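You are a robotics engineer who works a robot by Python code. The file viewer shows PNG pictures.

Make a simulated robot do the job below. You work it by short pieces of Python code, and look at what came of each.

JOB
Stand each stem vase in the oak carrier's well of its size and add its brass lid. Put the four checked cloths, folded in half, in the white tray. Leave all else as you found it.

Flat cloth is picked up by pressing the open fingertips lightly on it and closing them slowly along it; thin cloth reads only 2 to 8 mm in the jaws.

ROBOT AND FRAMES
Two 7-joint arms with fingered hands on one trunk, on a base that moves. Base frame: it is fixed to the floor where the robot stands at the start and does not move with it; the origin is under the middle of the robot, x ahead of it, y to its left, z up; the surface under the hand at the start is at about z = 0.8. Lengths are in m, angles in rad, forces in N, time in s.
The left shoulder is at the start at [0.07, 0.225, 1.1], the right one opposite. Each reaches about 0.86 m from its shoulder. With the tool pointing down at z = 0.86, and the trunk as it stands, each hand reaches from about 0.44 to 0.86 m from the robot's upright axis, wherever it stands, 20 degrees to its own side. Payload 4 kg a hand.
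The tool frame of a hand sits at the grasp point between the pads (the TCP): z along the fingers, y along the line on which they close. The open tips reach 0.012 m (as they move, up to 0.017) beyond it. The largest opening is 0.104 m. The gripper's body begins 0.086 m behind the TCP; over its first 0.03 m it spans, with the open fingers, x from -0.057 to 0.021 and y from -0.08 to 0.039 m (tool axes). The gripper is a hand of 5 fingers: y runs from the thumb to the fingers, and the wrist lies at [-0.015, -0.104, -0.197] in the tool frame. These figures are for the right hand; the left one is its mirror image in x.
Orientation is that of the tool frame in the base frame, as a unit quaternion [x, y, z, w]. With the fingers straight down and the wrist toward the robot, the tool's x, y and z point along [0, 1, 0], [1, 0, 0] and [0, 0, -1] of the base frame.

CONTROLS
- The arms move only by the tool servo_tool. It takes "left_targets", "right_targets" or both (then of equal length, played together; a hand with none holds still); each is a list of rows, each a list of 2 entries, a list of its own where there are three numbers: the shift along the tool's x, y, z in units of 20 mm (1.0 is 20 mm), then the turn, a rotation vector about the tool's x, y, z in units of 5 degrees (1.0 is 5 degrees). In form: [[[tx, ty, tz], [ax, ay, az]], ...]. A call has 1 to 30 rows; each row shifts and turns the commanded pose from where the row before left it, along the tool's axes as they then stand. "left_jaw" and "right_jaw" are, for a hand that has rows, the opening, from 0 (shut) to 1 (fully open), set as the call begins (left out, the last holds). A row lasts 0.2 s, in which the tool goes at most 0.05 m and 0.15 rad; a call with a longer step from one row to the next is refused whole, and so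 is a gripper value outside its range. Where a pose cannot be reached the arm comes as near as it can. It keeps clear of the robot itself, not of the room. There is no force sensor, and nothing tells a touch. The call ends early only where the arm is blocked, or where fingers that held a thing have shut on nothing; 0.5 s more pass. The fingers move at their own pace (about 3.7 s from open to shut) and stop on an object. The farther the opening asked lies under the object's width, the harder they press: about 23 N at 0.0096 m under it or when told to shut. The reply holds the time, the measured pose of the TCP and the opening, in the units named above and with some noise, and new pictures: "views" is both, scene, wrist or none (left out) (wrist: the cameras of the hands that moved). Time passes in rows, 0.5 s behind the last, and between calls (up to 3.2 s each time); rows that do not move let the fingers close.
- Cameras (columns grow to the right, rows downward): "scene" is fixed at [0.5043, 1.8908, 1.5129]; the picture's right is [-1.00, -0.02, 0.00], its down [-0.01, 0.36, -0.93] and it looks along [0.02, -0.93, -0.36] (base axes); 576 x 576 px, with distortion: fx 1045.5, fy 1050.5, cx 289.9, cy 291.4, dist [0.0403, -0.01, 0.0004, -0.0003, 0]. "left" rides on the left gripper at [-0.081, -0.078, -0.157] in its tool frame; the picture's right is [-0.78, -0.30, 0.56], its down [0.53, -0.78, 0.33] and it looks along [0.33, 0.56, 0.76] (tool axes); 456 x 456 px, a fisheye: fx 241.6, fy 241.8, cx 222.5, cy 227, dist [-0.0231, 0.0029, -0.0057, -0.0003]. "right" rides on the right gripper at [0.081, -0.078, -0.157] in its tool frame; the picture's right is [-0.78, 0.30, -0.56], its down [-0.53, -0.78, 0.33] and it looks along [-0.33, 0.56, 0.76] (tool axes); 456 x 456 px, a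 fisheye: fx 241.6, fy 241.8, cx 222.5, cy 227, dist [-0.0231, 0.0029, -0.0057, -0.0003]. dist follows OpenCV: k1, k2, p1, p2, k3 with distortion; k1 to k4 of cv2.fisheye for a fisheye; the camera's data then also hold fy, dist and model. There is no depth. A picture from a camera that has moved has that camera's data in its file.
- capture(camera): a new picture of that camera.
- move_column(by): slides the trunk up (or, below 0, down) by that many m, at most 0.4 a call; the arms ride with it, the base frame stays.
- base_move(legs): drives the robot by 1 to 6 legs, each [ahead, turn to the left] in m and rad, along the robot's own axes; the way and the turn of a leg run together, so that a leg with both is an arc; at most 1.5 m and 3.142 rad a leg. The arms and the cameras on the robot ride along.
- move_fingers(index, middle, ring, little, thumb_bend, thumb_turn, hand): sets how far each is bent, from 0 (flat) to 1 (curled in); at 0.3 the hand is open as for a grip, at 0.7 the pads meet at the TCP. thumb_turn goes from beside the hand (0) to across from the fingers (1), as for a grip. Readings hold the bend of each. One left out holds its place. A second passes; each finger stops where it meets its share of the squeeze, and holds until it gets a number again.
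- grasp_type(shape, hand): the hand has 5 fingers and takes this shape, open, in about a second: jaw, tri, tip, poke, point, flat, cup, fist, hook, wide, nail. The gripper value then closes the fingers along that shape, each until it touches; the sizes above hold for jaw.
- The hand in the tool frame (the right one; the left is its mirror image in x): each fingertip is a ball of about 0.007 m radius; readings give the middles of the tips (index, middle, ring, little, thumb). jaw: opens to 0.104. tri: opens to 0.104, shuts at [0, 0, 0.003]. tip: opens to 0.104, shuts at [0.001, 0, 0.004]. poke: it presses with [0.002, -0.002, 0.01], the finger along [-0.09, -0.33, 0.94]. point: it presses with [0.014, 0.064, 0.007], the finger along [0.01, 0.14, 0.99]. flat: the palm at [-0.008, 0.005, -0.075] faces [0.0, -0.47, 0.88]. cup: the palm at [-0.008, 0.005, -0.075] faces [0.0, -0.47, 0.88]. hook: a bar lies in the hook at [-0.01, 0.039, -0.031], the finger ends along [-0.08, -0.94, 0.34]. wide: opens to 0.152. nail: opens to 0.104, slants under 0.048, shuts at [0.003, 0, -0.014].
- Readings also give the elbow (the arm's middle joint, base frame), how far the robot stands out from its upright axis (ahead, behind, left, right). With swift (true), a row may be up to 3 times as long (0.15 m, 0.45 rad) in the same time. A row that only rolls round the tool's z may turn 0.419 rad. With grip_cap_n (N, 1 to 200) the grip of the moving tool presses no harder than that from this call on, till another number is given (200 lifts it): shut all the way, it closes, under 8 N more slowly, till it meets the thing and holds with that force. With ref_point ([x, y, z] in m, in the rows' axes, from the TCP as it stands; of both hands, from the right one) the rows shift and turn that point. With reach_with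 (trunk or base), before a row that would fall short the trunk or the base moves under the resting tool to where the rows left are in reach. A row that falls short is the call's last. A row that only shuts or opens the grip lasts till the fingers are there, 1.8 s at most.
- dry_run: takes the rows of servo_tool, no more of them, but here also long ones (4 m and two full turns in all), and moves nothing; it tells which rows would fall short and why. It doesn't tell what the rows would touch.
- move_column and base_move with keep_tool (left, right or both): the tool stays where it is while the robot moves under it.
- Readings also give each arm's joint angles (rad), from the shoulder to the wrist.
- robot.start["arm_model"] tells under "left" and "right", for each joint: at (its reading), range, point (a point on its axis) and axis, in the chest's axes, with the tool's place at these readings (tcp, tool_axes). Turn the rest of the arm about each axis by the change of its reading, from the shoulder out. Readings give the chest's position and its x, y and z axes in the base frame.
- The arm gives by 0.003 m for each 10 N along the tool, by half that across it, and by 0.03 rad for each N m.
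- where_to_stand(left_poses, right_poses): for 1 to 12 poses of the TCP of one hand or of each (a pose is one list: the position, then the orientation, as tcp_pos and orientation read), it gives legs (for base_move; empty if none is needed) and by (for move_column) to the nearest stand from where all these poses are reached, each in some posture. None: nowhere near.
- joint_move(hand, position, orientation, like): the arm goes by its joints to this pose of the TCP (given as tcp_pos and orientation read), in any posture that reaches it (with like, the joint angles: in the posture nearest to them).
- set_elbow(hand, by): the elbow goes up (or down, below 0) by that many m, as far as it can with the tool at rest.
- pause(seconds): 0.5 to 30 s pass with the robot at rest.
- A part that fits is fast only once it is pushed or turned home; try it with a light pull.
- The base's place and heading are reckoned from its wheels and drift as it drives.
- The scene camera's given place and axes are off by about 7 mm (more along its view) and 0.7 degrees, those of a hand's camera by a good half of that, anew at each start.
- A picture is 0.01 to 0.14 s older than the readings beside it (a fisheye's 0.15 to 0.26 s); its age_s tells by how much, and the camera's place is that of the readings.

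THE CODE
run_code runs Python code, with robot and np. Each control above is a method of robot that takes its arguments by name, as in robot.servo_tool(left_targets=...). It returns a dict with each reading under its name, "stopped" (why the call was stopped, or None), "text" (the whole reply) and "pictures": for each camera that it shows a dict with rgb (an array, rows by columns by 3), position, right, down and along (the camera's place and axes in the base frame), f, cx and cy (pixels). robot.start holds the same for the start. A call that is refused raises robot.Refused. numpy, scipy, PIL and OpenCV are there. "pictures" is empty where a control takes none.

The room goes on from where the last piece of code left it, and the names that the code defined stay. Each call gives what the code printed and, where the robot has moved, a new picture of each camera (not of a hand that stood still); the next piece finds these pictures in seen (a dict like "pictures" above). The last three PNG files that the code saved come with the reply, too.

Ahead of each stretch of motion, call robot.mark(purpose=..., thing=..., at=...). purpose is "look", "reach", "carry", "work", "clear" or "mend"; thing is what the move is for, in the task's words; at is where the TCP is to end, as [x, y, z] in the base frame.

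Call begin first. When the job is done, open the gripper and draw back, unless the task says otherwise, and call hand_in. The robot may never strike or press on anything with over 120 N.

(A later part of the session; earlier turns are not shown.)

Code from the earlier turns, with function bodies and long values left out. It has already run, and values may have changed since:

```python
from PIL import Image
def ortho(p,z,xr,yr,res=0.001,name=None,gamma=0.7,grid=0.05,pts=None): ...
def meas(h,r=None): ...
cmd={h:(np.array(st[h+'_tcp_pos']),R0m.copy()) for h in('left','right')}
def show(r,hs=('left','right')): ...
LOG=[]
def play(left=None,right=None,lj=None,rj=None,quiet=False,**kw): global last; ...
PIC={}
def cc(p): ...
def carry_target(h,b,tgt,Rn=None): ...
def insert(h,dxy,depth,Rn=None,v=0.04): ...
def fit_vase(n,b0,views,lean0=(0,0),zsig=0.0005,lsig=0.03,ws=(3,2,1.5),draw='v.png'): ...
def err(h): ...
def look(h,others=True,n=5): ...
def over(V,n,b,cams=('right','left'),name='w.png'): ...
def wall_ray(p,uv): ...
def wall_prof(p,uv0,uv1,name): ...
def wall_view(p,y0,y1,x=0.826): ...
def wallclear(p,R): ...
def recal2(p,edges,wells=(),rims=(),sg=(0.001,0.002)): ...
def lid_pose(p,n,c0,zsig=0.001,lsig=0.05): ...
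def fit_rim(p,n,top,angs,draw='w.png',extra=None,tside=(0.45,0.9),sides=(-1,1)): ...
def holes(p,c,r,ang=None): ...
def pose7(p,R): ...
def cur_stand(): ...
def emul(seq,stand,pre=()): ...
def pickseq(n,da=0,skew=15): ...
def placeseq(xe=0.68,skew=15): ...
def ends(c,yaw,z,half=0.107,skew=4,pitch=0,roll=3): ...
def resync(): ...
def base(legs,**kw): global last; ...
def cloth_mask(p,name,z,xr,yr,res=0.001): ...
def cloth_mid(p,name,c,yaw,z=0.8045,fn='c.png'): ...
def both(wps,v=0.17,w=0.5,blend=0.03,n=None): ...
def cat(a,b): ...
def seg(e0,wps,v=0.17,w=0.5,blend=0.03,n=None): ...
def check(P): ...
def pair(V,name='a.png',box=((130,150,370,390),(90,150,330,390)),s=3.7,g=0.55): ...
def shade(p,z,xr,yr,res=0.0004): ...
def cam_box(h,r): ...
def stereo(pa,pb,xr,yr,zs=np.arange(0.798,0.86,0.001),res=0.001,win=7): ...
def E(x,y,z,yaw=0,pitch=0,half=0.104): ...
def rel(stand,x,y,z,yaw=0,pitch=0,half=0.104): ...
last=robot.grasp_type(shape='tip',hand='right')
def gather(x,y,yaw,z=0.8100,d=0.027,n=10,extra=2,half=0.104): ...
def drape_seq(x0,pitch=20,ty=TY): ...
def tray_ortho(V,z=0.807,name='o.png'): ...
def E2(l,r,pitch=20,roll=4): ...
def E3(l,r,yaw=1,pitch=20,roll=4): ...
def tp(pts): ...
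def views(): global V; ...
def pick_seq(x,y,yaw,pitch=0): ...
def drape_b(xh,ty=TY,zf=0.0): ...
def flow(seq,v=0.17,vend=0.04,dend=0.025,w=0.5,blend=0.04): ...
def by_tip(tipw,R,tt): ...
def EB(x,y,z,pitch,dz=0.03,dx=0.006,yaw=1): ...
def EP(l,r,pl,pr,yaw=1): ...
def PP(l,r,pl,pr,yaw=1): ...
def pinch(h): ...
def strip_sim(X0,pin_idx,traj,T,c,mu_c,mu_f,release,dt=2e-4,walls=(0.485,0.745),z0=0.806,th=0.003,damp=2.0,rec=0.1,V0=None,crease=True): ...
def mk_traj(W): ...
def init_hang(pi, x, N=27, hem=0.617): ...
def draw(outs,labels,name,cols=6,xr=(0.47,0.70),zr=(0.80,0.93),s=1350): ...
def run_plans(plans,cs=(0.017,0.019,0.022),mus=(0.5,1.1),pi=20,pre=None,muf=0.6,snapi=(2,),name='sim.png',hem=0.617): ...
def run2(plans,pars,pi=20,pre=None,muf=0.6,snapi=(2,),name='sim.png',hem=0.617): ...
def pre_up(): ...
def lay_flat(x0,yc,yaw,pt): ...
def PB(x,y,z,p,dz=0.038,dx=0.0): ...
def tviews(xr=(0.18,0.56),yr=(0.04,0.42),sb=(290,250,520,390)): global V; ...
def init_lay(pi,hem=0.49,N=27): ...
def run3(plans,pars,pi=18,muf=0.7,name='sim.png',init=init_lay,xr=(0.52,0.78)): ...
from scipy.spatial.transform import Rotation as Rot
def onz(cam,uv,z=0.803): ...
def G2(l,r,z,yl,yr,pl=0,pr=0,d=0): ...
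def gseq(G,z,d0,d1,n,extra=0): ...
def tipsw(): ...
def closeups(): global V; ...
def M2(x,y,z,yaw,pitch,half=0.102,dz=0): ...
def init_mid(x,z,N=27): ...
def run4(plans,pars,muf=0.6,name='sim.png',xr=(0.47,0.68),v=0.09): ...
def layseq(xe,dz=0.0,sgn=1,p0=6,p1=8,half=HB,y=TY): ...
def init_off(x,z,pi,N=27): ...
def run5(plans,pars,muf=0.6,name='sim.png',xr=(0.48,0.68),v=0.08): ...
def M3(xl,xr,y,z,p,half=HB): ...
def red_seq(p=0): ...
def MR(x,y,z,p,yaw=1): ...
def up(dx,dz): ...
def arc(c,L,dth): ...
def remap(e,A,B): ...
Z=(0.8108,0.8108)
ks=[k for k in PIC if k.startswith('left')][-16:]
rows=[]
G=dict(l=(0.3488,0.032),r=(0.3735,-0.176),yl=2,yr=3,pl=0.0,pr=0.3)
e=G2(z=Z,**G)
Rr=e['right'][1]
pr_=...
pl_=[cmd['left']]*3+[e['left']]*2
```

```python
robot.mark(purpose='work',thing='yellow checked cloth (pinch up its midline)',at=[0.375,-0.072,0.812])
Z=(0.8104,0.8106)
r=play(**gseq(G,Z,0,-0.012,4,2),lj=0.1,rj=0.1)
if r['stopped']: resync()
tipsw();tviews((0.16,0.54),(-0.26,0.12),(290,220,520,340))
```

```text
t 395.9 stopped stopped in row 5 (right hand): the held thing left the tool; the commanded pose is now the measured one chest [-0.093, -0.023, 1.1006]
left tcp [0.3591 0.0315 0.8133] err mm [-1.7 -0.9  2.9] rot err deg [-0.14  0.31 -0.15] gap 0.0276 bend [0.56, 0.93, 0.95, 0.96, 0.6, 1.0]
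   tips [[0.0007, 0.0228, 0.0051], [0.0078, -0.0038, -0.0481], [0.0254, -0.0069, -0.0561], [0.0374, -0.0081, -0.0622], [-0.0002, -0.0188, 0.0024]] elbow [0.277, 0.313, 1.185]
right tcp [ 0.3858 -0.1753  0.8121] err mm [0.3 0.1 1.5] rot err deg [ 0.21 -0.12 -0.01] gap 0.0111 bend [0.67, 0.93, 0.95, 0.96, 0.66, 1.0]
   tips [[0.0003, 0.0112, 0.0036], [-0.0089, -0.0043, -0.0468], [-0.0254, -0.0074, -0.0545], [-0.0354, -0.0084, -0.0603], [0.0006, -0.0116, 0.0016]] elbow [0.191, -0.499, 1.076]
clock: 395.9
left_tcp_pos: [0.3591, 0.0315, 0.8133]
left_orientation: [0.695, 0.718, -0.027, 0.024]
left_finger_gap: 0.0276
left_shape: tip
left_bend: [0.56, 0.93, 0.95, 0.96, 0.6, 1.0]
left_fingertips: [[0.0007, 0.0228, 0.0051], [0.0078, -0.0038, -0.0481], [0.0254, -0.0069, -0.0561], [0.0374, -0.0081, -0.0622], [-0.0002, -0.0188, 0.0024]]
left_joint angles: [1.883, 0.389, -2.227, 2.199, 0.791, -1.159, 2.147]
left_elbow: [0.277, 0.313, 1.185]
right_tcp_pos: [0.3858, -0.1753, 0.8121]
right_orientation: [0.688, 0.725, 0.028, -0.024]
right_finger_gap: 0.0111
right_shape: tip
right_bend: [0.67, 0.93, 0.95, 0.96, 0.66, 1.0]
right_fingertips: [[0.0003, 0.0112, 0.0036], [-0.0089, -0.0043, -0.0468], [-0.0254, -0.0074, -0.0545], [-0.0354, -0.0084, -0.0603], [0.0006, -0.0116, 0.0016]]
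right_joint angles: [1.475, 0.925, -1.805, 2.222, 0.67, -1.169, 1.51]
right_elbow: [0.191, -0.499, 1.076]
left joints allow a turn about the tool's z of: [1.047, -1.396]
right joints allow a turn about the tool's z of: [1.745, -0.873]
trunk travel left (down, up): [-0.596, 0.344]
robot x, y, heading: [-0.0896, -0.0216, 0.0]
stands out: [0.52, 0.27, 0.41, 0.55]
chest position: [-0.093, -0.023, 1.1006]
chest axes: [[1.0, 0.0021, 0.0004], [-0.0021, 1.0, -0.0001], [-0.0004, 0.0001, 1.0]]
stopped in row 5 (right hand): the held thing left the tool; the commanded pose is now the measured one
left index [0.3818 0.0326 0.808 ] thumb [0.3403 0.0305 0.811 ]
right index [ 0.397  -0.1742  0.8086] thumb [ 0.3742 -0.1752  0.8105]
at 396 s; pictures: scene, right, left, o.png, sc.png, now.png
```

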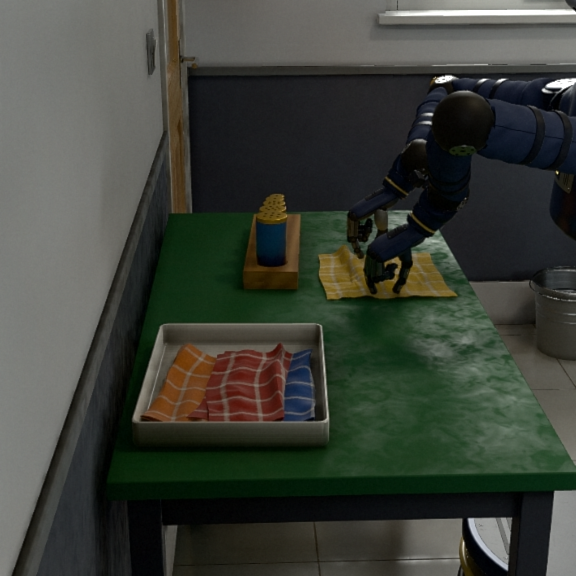

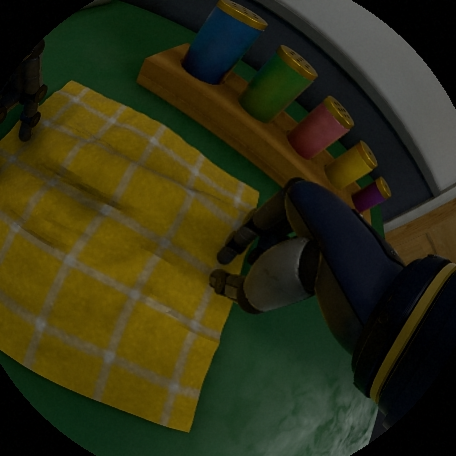

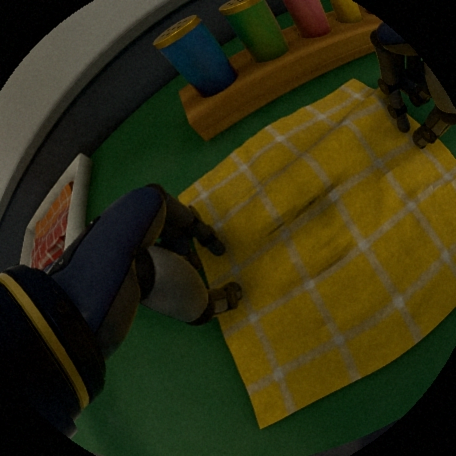

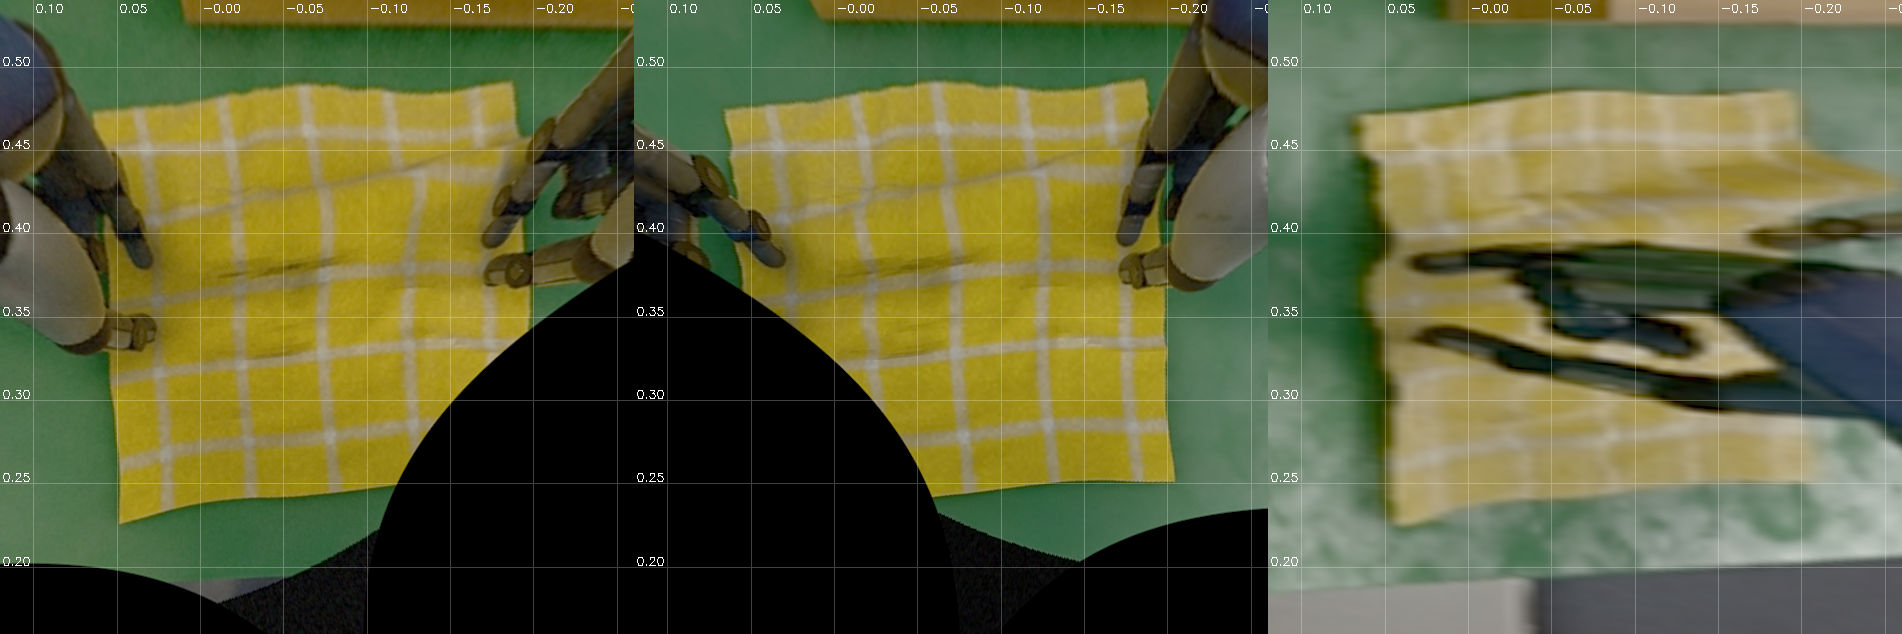

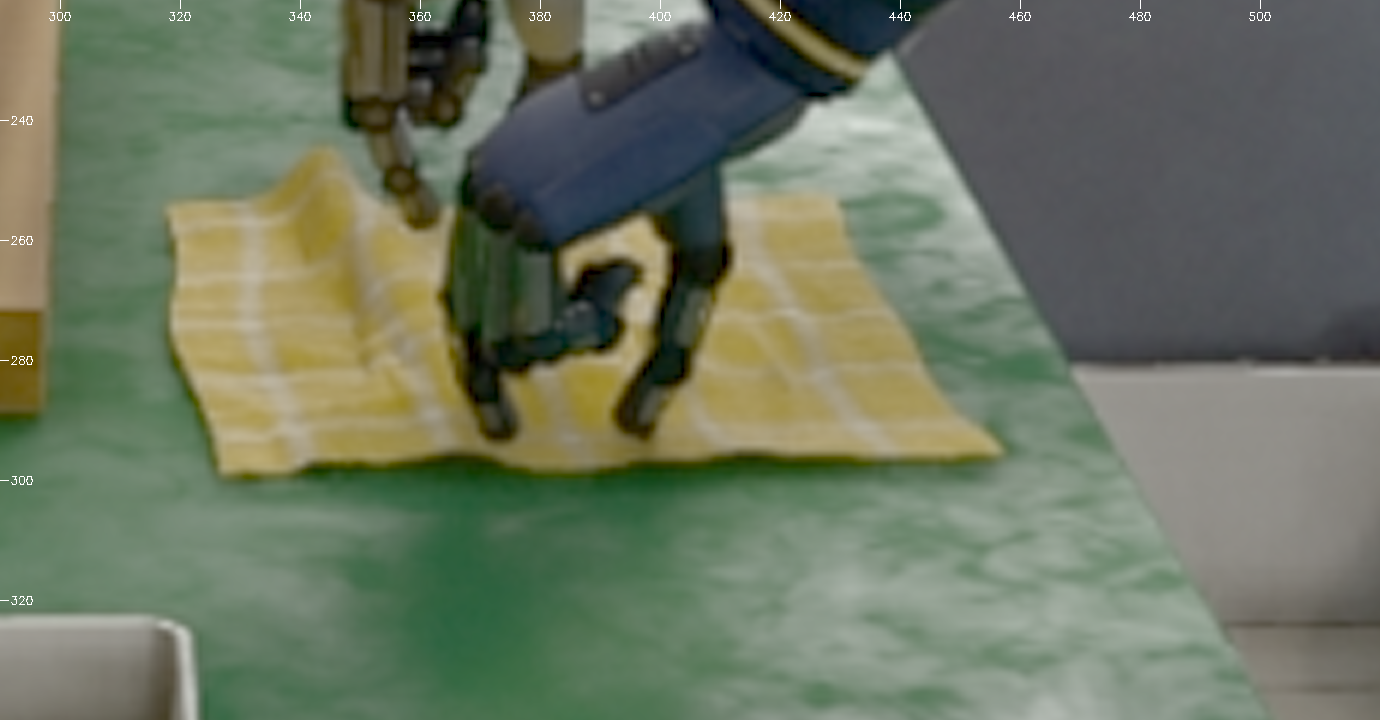

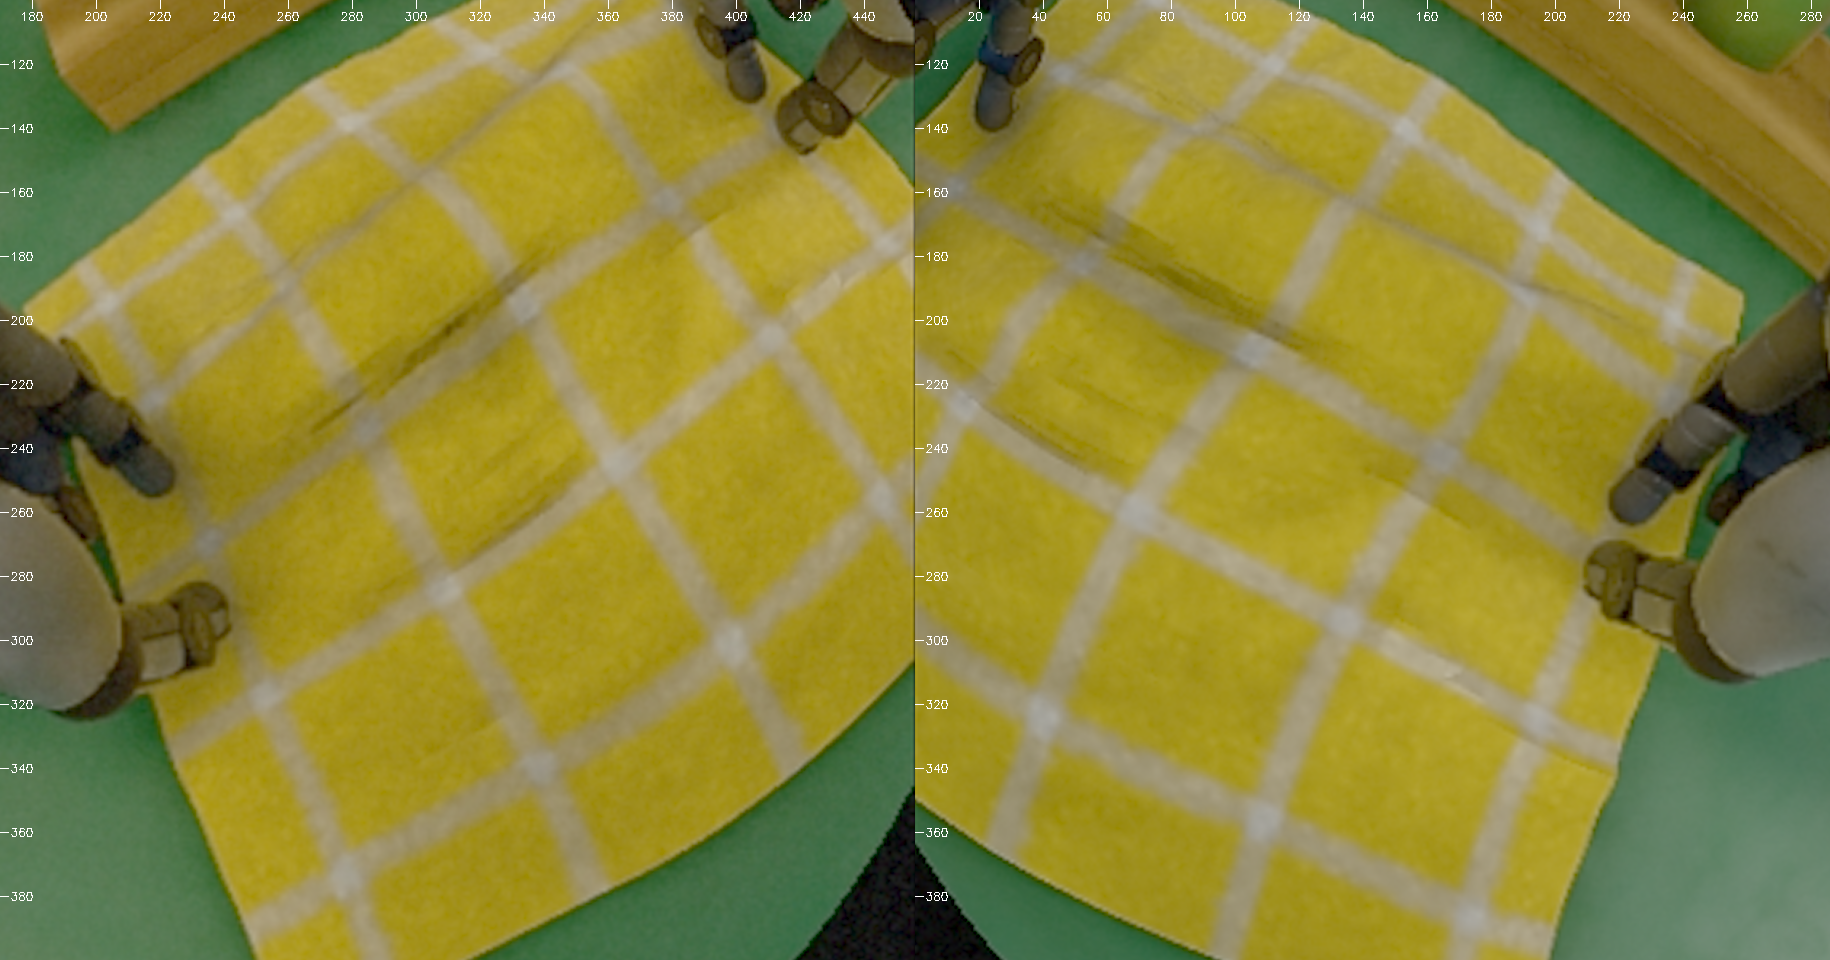

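```python
import matplotlib
```

```text
Traceback (most recent call last):
  File "code201", line 2, in <module>
    import matplotlib
ModuleNotFoundError: No module named 'matplotlib'
at 396 s; pictures: none, as the robot has not moved
```

```python
for h in('left','right'):
    print(h)
    prev=None
    for l in LOG:
        if l.get(h+'_shape')!='tip': continue
        p,R=meas(h,l);ft=np.array(l[h+'_fingertips']);I=p+R@ft[0];T=p+R@ft[4]
        if p[2]>0.817 and prev is not None and np.allclose(prev,ft[[0,4]]): continue
        prev=ft[[0,4]]
        print('%.1f z%.4f pit%5.1f gap%.4f b%.2f/%.2f I y%5.1f z%4.1f T y%5.1f z%4.1f | Ix%.3f Tx%.3f Iz%.4f Tz%.4f %s'%(l['clock'],p[2],np.degrees(np.arcsin(R[2,1])),l[h+'_finger_gap'],l[h+'_bend'][0],l[h+'_bend'][4],*(1000*ft[0,1:]),*(1000*ft[4,1:]),I[0],T[0],I[2],T[2],'STOP' if l['stopped'] else ''))
```

```text
gap0.0127 b0.59/0.70 I y 21.3 z 3.9 T y  7.6 z 0.0 | Ix0.559 Tx0.546 Iz0.8941 Tz0.8866 
294.6 z0.8383 pit -0.3 gap0.0472 b0.52/0.50 I y 29.6 z 3.4 T y-30.9 z 3.9 | Ix0.409 Tx0.350 Iz0.8347 Tz0.8345 
295.9 z0.8122 pit -0.0 gap0.0475 b0.52/0.50 I y 29.6 z 3.4 T y-30.9 z 3.9 | Ix0.405 Tx0.346 Iz0.8088 Tz0.8083 
297.2 z0.8105 pit -0.1 gap0.0174 b0.71/0.65 I y  7.7 z 0.7 T y -7.3 z 0.1 | Ix0.372 Tx0.357 Iz0.8099 Tz0.8105 
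298.8 z0.8114 pit -0.2 gap0.0120 b0.70/0.66 I y  8.5 z 2.9 T y -8.8 z 2.0 | Ix0.373 Tx0.356 Iz0.8086 Tz0.8094 
299.7 z0.8115 pit -0.1 gap0.0125 b0.70/0.66 I y  8.6 z 3.0 T y -9.3 z 2.6 | Ix0.373 Tx0.355 Iz0.8086 Tz0.8089 
301.7 z0.8113 pit -0.2 gap0.0088 b0.71/0.68 I y  7.2 z 2.1 T y -6.7 z 0.4 | Ix0.371 Tx0.357 Iz0.8094 Tz0.8110 
303.2 z0.9176 pit  1.7 gap0.0087 b0.71/0.68 I y  7.2 z 2.1 T y -7.4 z 0.6 | Ix0.383 Tx0.368 Iz0.9159 Tz0.9168 STOP
355.4 z0.9108 pit -0.2 gap0.0466 b0.51/0.52 I y 30.4 z 4.0 T y-32.5 z 2.8 | Ix0.530 Tx0.467 Iz0.9067 Tz0.9081 
360.6 z0.8126 pit  0.3 gap0.0482 b0.51/0.51 I y 30.4 z 4.0 T y-32.5 z 2.8 | Ix0.338 Tx0.275 Iz0.8088 Tz0.8096 
361.6 z0.8124 pit  0.1 gap0.0307 b0.62/0.58 I y 18.7 z 2.7 T y-22.6 z 3.1 | Ix0.323 Tx0.282 Iz0.8098 Tz0.8093 
363.5 z0.8130 pit  0.4 gap0.0335 b0.56/0.57 I y 23.3 z 3.9 T y-27.9 z 3.6 | Ix0.341 Tx0.290 Iz0.8093 Tz0.8092 
365.6 z0.8128 pit  0.6 gap0.0090 b0.71/0.67 I y  6.6 z 2.8 T y -8.7 z 2.5 | Ix0.340 Tx0.325 Iz0.8103 Tz0.8103 
367.2 z0.8136 pit  0.6 gap0.0035 b0.70/0.68 I y  6.6 z 2.8 T y -8.4 z 2.5 | Ix0.340 Tx0.325 Iz0.8111 Tz0.8111 
373.1 z1.0080 pit 35.2 gap0.0031 b0.71/0.68 I y  4.6 z 3.0 T y -8.4 z 2.5 | Ix0.731 Tx0.720 Iz1.0083 Tz1.0012 
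383.1 z0.9186 pit  0.2 gap0.0475 b0.50/0.52 I y 31.3 z 4.1 T y-31.7 z 2.6 | Ix0.579 Tx0.516 Iz0.9146 Tz0.9159 
390.5 z0.8125 pit  0.3 gap0.0482 b0.51/0.51 I y 31.3 z 4.1 T y-31.7 z 2.6 | Ix0.371 Tx0.308 Iz0.8085 Tz0.8097 
392.3 z0.8127 pit  0.4 gap0.0340 b0.56/0.57 I y 25.9 z 4.0 T y-25.9 z 3.2 | Ix0.375 Tx0.323 Iz0.8089 Tz0.8094 STOP
394.0 z0.8123 pit -0.2 gap0.0344 b0.58/0.57 I y 22.4 z 4.0 T y-25.4 z 2.7 | Ix0.370 Tx0.323 Iz0.8083 Tz0.8097 
395.9 z0.8133 pit -0.3 gap0.0276 b0.56/0.60 I y 22.8 z 5.1 T y-18.8 z 2.4 | Ix0.382 Tx0.340 Iz0.8080 Tz0.8110 STOP
right
172.7 z0.8122 pit  0.2 gap0.0615 b0.46/0.46 I y 37.1 z 3.5 T y-38.9 z 3.3 | Ix0.331 Tx0.255 Iz0.8088 Tz0.8087 
175.6 z0.8125 pit  0.2 gap0.0249 b0.55/0.67 I y 26.8 z 3.6 T y-11.8 z 2.4 | Ix0.293 Tx0.255 Iz0.8090 Tz0.8101 
177.5 z0.8117 pit  0.3 gap0.0139 b0.66/0.74 I y 13.7 z 3.0 T y -1.4 z 1.4 | Ix0.280 Tx0.265 Iz0.8089 Tz0.8104 
179.2 z0.8596 pit  0.2 gap0.0137 b0.66/0.74 I y 13.7 z 3.0 T y  0.1 z 0.9 | Ix0.292 Tx0.279 Iz0.8568 Tz0.8588 
183.3 z1.0693 pit 15.0 gap0.0137 b0.66/0.74 I y 13.7 z 3.0 T y  0.3 z-0.4 | Ix0.309 Tx0.298 Iz1.0701 Tz1.0698 
213.1 z0.9039 pit  5.1 gap0.0580 b0.48/0.46 I y 35.6 z 4.2 T y-37.2 z 3.1 | Ix0.657 Tx0.585 Iz0.9028 Tz0.8976 
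216.6 z0.8122 pit -0.1 gap0.0580 b0.47/0.46 I y 35.6 z 4.2 T y-37.4 z 2.6 | Ix0.453 Tx0.380 Iz0.8079 Tz0.8096 
219.9 z0.8124 pit  0.0 gap0.0382 b0.42/0.70 I y 42.4 z 3.6 T y -9.8 z 3.4 | Ix0.431 Tx0.379 Iz0.8089 Tz0.8090 
222.0 z0.8121 pit  0.4 gap0.0000 b0.65/0.70 I y 14.0 z 4.0 T y  4.7 z 0.7 | Ix0.404 Tx0.394 Iz0.8083 Tz0.8115 
224.7 z0.8134 pit  1.1 gap0.0550 b0.48/0.49 I y 32.7 z 4.3 T y-35.5 z 3.4 | Ix0.429 Tx0.361 Iz0.8097 Tz0.8093 
228.8 z0.8181 pit -9.8 gap0.0554 b0.47/0.50 I y 36.3 z 3.9 T y-35.1 z 2.8 | Ix0.442 Tx0.372 Iz0.8081 Tz0.8213 
230.1 z0.8121 pit  0.7 gap0.0563 b0.48/0.49 I y 34.6 z 4.4 T y-34.8 z 3.3 | Ix0.441 Tx0.371 Iz0.8081 Tz0.8085 
233.2 z0.8110 pit  0.8 gap0.0073 b0.70/0.68 I y  7.2 z 3.2 T y -7.0 z 1.3 | Ix0.386 Tx0.372 Iz0.8081 Tz0.8096 
236.4 z1.0444 pit  8.0 gap0.0048 b0.70/0.69 I y  5.6 z 3.2 T y -5.5 z 0.9 | Ix0.452 Tx0.440 Iz1.0421 Tz1.0426 
264.5 z0.8169 pit  1.4 gap0.0206 b0.62/0.63 I y 16.6 z 4.2 T y-13.3 z 2.5 | Ix0.566 Tx0.536 Iz0.8131 Tz0.8140 
265.5 z0.8277 pit  1.3 gap0.0244 b0.61/0.61 I y 18.2 z 4.0 T y-18.1 z 3.0 | Ix0.570 Tx0.534 Iz0.8242 Tz0.8243 
268.2 z0.8277 pit  1.3 gap0.0000 b0.66/0.70 I y  7.5 z 5.5 T y -6.7 z 3.7 | Ix0.560 Tx0.546 Iz0.8225 Tz0.8239 
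278.2 z0.8224 pit -2.7 gap0.0000 b0.66/0.70 I y  7.5 z 5.5 T y -5.7 z 3.9 | Ix0.358 Tx0.344 Iz0.8166 Tz0.8188 
280.5 z0.8172 pit  7.8 gap0.0000 b0.66/0.70 I y  7.5 z 5.5 T y -7.0 z 3.6 | Ix0.437 Tx0.423 Iz0.8128 Tz0.8127 
284.0 z0.8276 pit  3.0 gap0.0000 b0.66/0.70 I y  7.5 z 5.5 T y -6.0 z 4.0 | Ix0.538 Tx0.526 Iz0.8226 Tz0.8233 
287.6 z0.8363 pit-15.9 gap0.0424 b0.53/0.54 I y 28.1 z 3.8 T y-29.3 z 2.7 | Ix0.430 Tx0.375 Iz0.8249 Tz0.8417 
291.9 z0.8204 pit-15.2 gap0.0409 b0.52/0.54 I y 29.6 z 4.4 T y-29.3 z 2.7 | Ix0.327 Tx0.270 Iz0.8084 Tz0.8255 
294.6 z0.8384 pit  0.1 gap0.0452 b0.52/0.53 I y 29.5 z 4.3 T y-30.8 z 2.7 | Ix0.456 Tx0.397 Iz0.8341 Tz0.8357 
295.9 z0.8125 pit  0.5 gap0.0456 b0.52/0.53 I y 29.5 z 4.3 T y-30.8 z 2.7 | Ix0.452 Tx0.394 Iz0.8084 Tz0.8096 
297.2 z0.8106 pit  0.6 gap0.0153 b0.71/0.66 I y  8.1 z 1.2 T y -7.8 z 1.4 | Ix0.420 Tx0.406 Iz0.8096 Tz0.8092 
298.8 z0.8159 pit  0.1 gap0.0333 b0.57/0.56 I y 22.9 z 3.9 T y-22.9 z 1.8 | Ix0.422 Tx0.378 Iz0.8120 Tz0.8141 
299.7 z0.8122 pit  0.6 gap0.0305 b0.61/0.57 I y 18.8 z 3.1 T y-22.9 z 1.8 | Ix0.421 Tx0.381 Iz0.8093 Tz0.8102 
301.7 z0.8123 pit  1.1 gap0.0087 b0.70/0.68 I y  7.8 z 3.0 T y -5.3 z 0.8 | Ix0.397 Tx0.386 Iz0.8096 Tz0.8112 
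303.2 z0.9161 pit  1.4 gap0.0000 b0.69/0.70 I y  4.9 z 4.3 T y -4.9 z 2.4 | Ix0.406 Tx0.397 Iz0.9121 Tz0.9134 STOP
306.3 z0.8752 pit -0.0 gap0.0427 b0.53/0.54 I y 29.2 z 4.6 T y-29.5 z 2.5 | Ix0.423 Tx0.365 Iz0.8705 Tz0.8728 
311.0 z0.8186 pit 10.7 gap0.0435 b0.53/0.53 I y 29.2 z 4.6 T y-31.2 z 2.9 | Ix0.577 Tx0.518 Iz0.8195 Tz0.8100 
313.3 z0.8361 pit  0.6 gap0.0463 b0.51/0.53 I y 30.9 z 3.7 T y-31.2 z 2.9 | Ix0.445 Tx0.383 Iz0.8328 Tz0.8329 
314.3 z0.8128 pit  0.6 gap0.0463 b0.51/0.53 I y 30.9 z 3.7 T y-31.2 z 2.9 | Ix0.443 Tx0.381 Iz0.8095 Tz0.8096 
316.8 z0.8118 pit  0.6 gap0.0080 b0.71/0.72 I y  6.3 z 2.0 T y -1.4 z-0.3 | Ix0.400 Tx0.393 Iz0.8100 Tz0.8119 
321.8 z0.8182 pit 10.9 gap0.0456 b0.51/0.53 I y 30.5 z 4.0 T y-29.9 z 2.8 | Ix0.568 Tx0.508 Iz0.8201 Tz0.8098 
325.7 z0.8126 pit  0.6 gap0.0476 b0.51/0.51 I y 30.5 z 4.0 T y-31.8 z 2.1 | Ix0.456 Tx0.394 Iz0.8090 Tz0.8101 
326.9 z0.8130 pit  0.6 gap0.0473 b0.51/0.52 I y 30.5 z 4.0 T y-31.8 z 2.1 | Ix0.456 Tx0.394 Iz0.8094 Tz0.8105 
328.0 z0.8111 pit  0.7 gap0.0239 b0.71/0.62 I y  5.9 z-0.2 T y-10.4 z 0.1 | Ix0.430 Tx0.413 Iz0.8115 Tz0.8110 
330.1 z0.8119 pit  0.9 gap0.0071 b0.71/0.67 I y  4.9 z 2.2 T y -9.5 z 2.1 | Ix0.429 Tx0.414 Iz0.8100 Tz0.8097 
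332.5 z0.9877 pit  4.1 gap0.0060 b0.71/0.67 I y  4.9 z 2.5 T y -9.5 z 2.1 | Ix0.443 Tx0.429 Iz0.9857 Tz0.9850 
355.4 z0.9106 pit  0.0 gap0.0479 b0.51/0.51 I y 30.0 z 3.8 T y-31.4 z 3.4 | Ix0.543 Tx0.482 Iz0.9068 Tz0.9072 
360.6 z0.8126 pit  0.6 gap0.0480 b0.51/0.51 I y 30.0 z 3.8 T y-31.4 z 3.4 | Ix0.349 Tx0.288 Iz0.8091 Tz0.8089 
361.6 z0.8126 pit  0.4 gap0.0344 b0.60/0.55 I y 19.8 z 3.8 T y-26.8 z 3.0 | Ix0.335 Tx0.288 Iz0.8089 Tz0.8095 
363.5 z0.8128 pit  0.4 gap0.0337 b0.58/0.56 I y 22.4 z 3.9 T y-25.6 z 3.2 | Ix0.351 Tx0.303 Iz0.8090 Tz0.8094 
365.6 z0.8133 pit  0.8 gap0.0120 b0.71/0.66 I y  6.1 z 1.6 T y -6.8 z 0.3 | Ix0.351 Tx0.338 Iz0.8123 Tz0.8129 
367.2 z0.8137 pit  1.0 gap0.0069 b0.70/0.68 I y  7.1 z 3.4 T y -7.2 z 1.4 | Ix0.352 Tx0.338 Iz0.8106 Tz0.8119 
368.7 z0.8455 pit  0.7 gap0.0067 b0.70/0.68 I y  7.1 z 3.4 T y -6.8 z 1.4 | Ix0.353 Tx0.340 Iz0.8424 Tz0.8439 
383.1 z0.9186 pit -0.1 gap0.0477 b0.51/0.52 I y 30.9 z 3.7 T y-32.2 z 3.0 | Ix0.580 Tx0.517 Iz0.9148 Tz0.9157 
390.5 z0.8127 pit  0.4 gap0.0479 b0.51/0.52 I y 30.9 z 3.7 T y-32.2 z 3.0 | Ix0.382 Tx0.319 Iz0.8092 Tz0.8095 
392.3 z0.8132 pit  0.6 gap0.0329 b0.55/0.58 I y 24.8 z 4.5 T y-25.8 z 4.0 | Ix0.385 Tx0.334 Iz0.8089 Tz0.8090 STOP
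394.0 z0.8129 pit  0.4 gap0.0304 b0.57/0.58 I y 22.9 z 4.7 T y-23.5 z 3.7 | Ix0.396 Tx0.350 Iz0.8084 Tz0.8090 
395.9 z0.8121 pit  0.4 gap0.0111 b0.67/0.66 I y 11.2 z 3.6 T y-11.6 z 1.6 | Ix0.397 Tx0.374 Iz0.8086 Tz0.8105 STOP
at 396 s; pictures: none, as the robot has not moved
```

```python
resync()
G=dict(l=(0.3585,0.0325),r=(0.378,-0.1755),yl=4,yr=3,pl=0.3,pr=0.5)
zs=[0.817,0.821,0.823,0.823,0.822,0.819,0.815,0.812,0.8108]
fs=[0.1,0.35,0.65,0.9,1,1,1,1,1]
e=G2(z=(0.8108,0.8108),**G);P={}
for h in e:
    p0,R0=cmd[h];rv=Rot.from_matrix(e[h][1]@R0.T).as_rotvec()
    P[h]=[(np.r_[(p0+(e[h][0]-p0)*f)[:2],z],Rot.from_rotvec(rv*f).as_matrix()@R0) for f,z in zip(fs,zs)]
robot.mark(purpose='mend',thing='yellow checked cloth (pinch missed, grip anew)',at=[0.368,-0.072,0.811])
r=play(**P,lj=0.46,rj=0.46)
if r['stopped']: resync()
tipsw();tviews((0.16,0.54),(-0.26,0.12),(290,220,520,340))
```

```text
t 397.9 stopped None chest [-0.0937, -0.023, 1.1009]
left tcp [0.3589 0.0327 0.8126] err mm [0.4 0.2 1.8] rot err deg [-0.22 -0.06 -0.18] gap 0.0484 bend [0.51, 0.93, 0.95, 0.96, 0.51, 1.0]
   tips [[-0.0002, 0.0306, 0.0045], [0.0078, -0.0038, -0.0481], [0.0254, -0.0069, -0.0561], [0.0374, -0.0081, -0.0622], [-0.0001, -0.0318, 0.003]] elbow [0.279, 0.311, 1.181]
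right tcp [ 0.3772 -0.1754  0.8125] err mm [-0.8  0.1  1.7] rot err deg [ 0.2   0.08 -0.01] gap 0.0491 bend [0.51, 0.93, 0.95, 0.96, 0.51, 1.0]
   tips [[-0.0003, 0.0305, 0.004], [-0.0089, -0.0043, -0.0468], [-0.0254, -0.0074, -0.0545], [-0.0354, -0.0084, -0.0603], [-0.0002, -0.0319, 0.0031]] elbow [0.188, -0.502, 1.074]
left index [0.3895 0.0342 0.8083] thumb [0.3272 0.0303 0.8094]
right index [ 0.4077 -0.1738  0.8087] thumb [ 0.3454 -0.177   0.8092]
at 398 s; pictures: scene, right, left, o.png, sc.png, now.png
```

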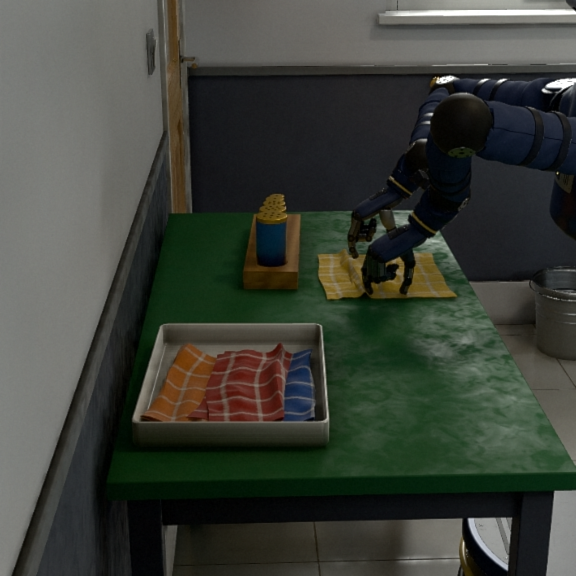

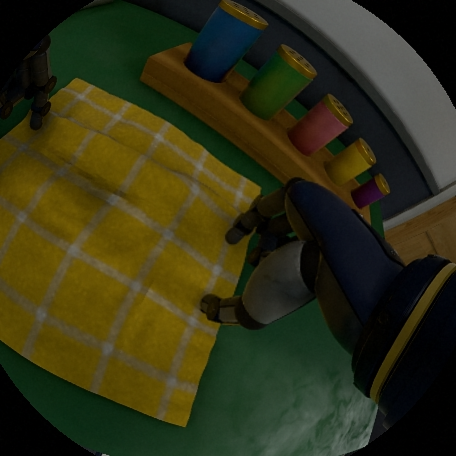

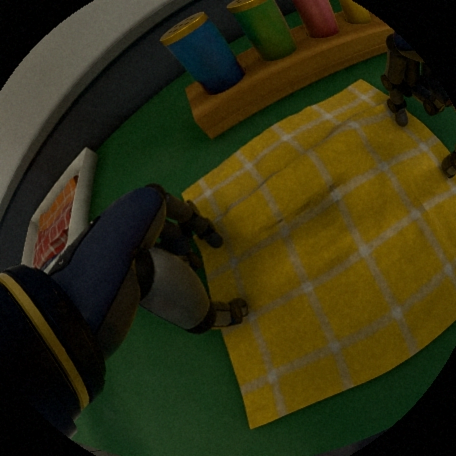

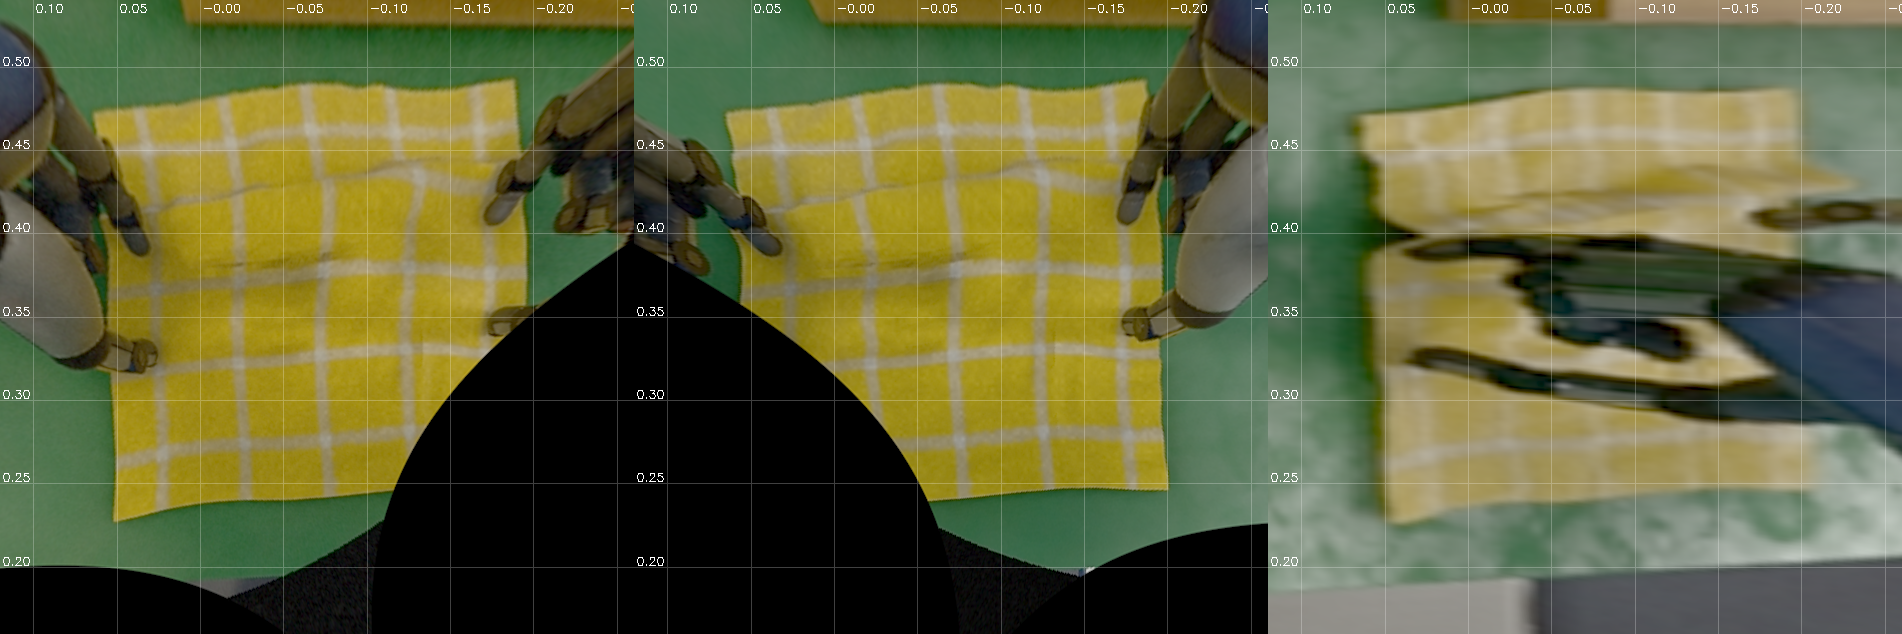

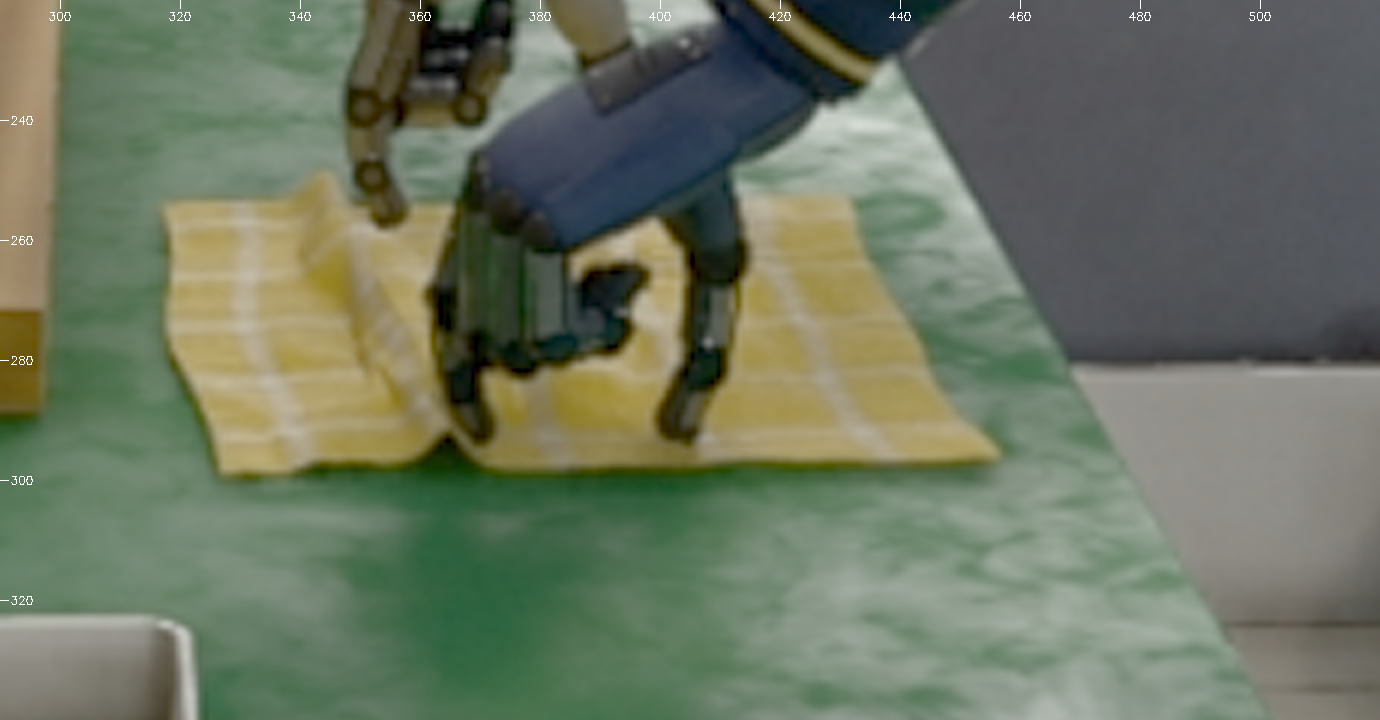

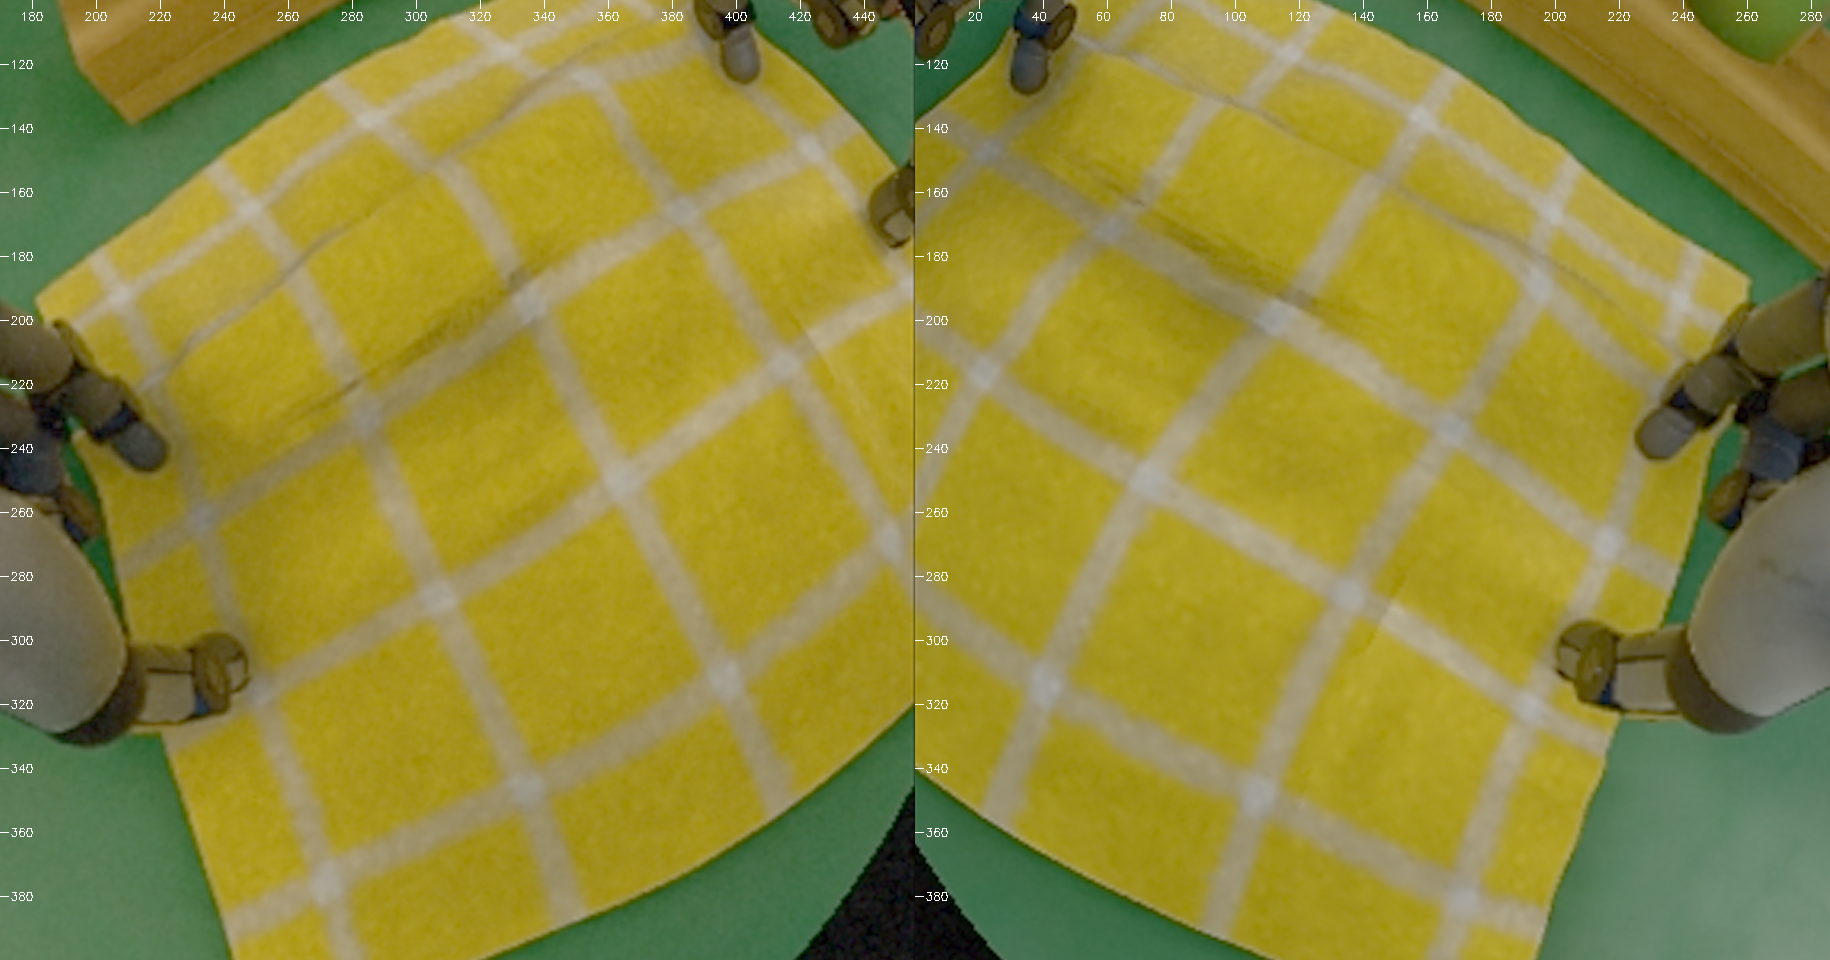

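```python
robot.mark(purpose='work',thing='yellow checked cloth (pinch up its midline)',at=[0.355,-0.072,0.811])
s=[]
for d,dp,z in[(0.0025,0.1,0.8108),(0.005,0.25,0.8108),(0.0075,0.45,0.8107),(0.010,0.7,0.8106),(0.012,1.0,0.8105),(0.013,1.3,0.8105)]:
    g=dict(G);g['pl']+=dp;g['pr']+=dp;s.append(G2(z=(z,z),d=d,**g))
r=play(**{h:[e[h] for e in s] for h in('left','right')},lj=0.1,rj=0.1,quiet=True) 
if r['stopped']: resync()
else: show(last,['left','right'])
tipsw();tviews((0.16,0.54),(-0.26,0.12),(290,220,520,340))
```

```text
t 399.7 stopped stopped in row 5 (left hand): the held thing left the tool; the commanded pose is now the measured one chest [-0.0925, -0.0231, 1.1016]
left tcp [0.3482 0.0311 0.8113] err mm [ 2.7 -0.5  0.8] rot err deg [-0.44  0.42 -0.32] gap 0.009 bend [0.72, 0.96, 0.98, 1.0, 0.67, 1.0]
   tips [[-0.0031, 0.0039, 0.0021], [0.0088, -0.0038, -0.0521], [0.0255, -0.0068, -0.0605], [0.0361, -0.0067, -0.0659], [-0.0013, -0.006, 0.0009]] elbow [0.28, 0.307, 1.181]
right tcp [ 0.3674 -0.1757  0.8113] err mm [2.4 0.5 0.8] rot err deg [0.31 0.73 0.13] gap 0.0099 bend [0.72, 1.0, 1.0, 1.0, 0.65, 1.0]
   tips [[0.0024, 0.0024, 0.0011], [-0.0079, -0.0026, -0.058], [-0.0245, -0.0073, -0.0632], [-0.0369, -0.0059, -0.0702], [0.0003, -0.0103, 0.0012]] elbow [0.184, -0.505, 1.072]
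clock: 399.7
left_tcp_pos: [0.3482, 0.0311, 0.8113]
left_orientation: [0.684, 0.729, -0.019, 0.035]
left_finger_gap: 0.009
left_shape: tip
left_bend: [0.72, 0.96, 0.98, 1.0, 0.67, 1.0]
left_fingertips: [[-0.0031, 0.0039, 0.0021], [0.0088, -0.0038, -0.0521], [0.0255, -0.0068, -0.0605], [0.0361, -0.0067, -0.0659], [-0.0013, -0.006, 0.0009]]
left_joint angles: [1.864, 0.368, -2.227, 2.239, 0.752, -1.232, 2.232]
left_elbow: [0.28, 0.307, 1.181]
right_tcp_pos: [0.3674, -0.1757, 0.8113]
right_orientation: [0.687, 0.726, 0.033, -0.021]
right_finger_gap: 0.0099
right_shape: tip
right_bend: [0.72, 1.0, 1.0, 1.0, 0.65, 1.0]
right_fingertips: [[0.0024, 0.0024, 0.0011], [-0.0079, -0.0026, -0.058], [-0.0245, -0.0073, -0.0632], [-0.0369, -0.0059, -0.0702], [0.0003, -0.0103, 0.0012]]
right_joint angles: [1.447, 0.949, -1.803, 2.29, 0.618, -1.203, 1.545]
right_elbow: [0.184, -0.505, 1.072]
left joints allow a turn about the tool's z of: [1.222, -1.222]
right joints allow a turn about the tool's z of: [1.571, -0.873]
trunk travel left (down, up): [-0.597, 0.343]
robot x, y, heading: [-0.0897, -0.0216, 0.0]
stands out: [0.5, 0.27, 0.4, 0.55]
chest position: [-0.0925, -0.0231, 1.1016]
chest axes: [[1.0, 0.0021, -0.0001], [-0.0021, 1.0, 0.0001], [0.0001, -0.0001, 1.0]]
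stopped in row 5 (left hand): the held thing left the tool; the commanded pose is now the measured one
left index [0.3523 0.0281 0.8095] thumb [0.3423 0.0294 0.8104]
right index [ 0.3697 -0.1731  0.8104] thumb [ 0.3571 -0.1759  0.8099]
at 400 s; pictures: scene, right, left, o.png, sc.png, now.png
```

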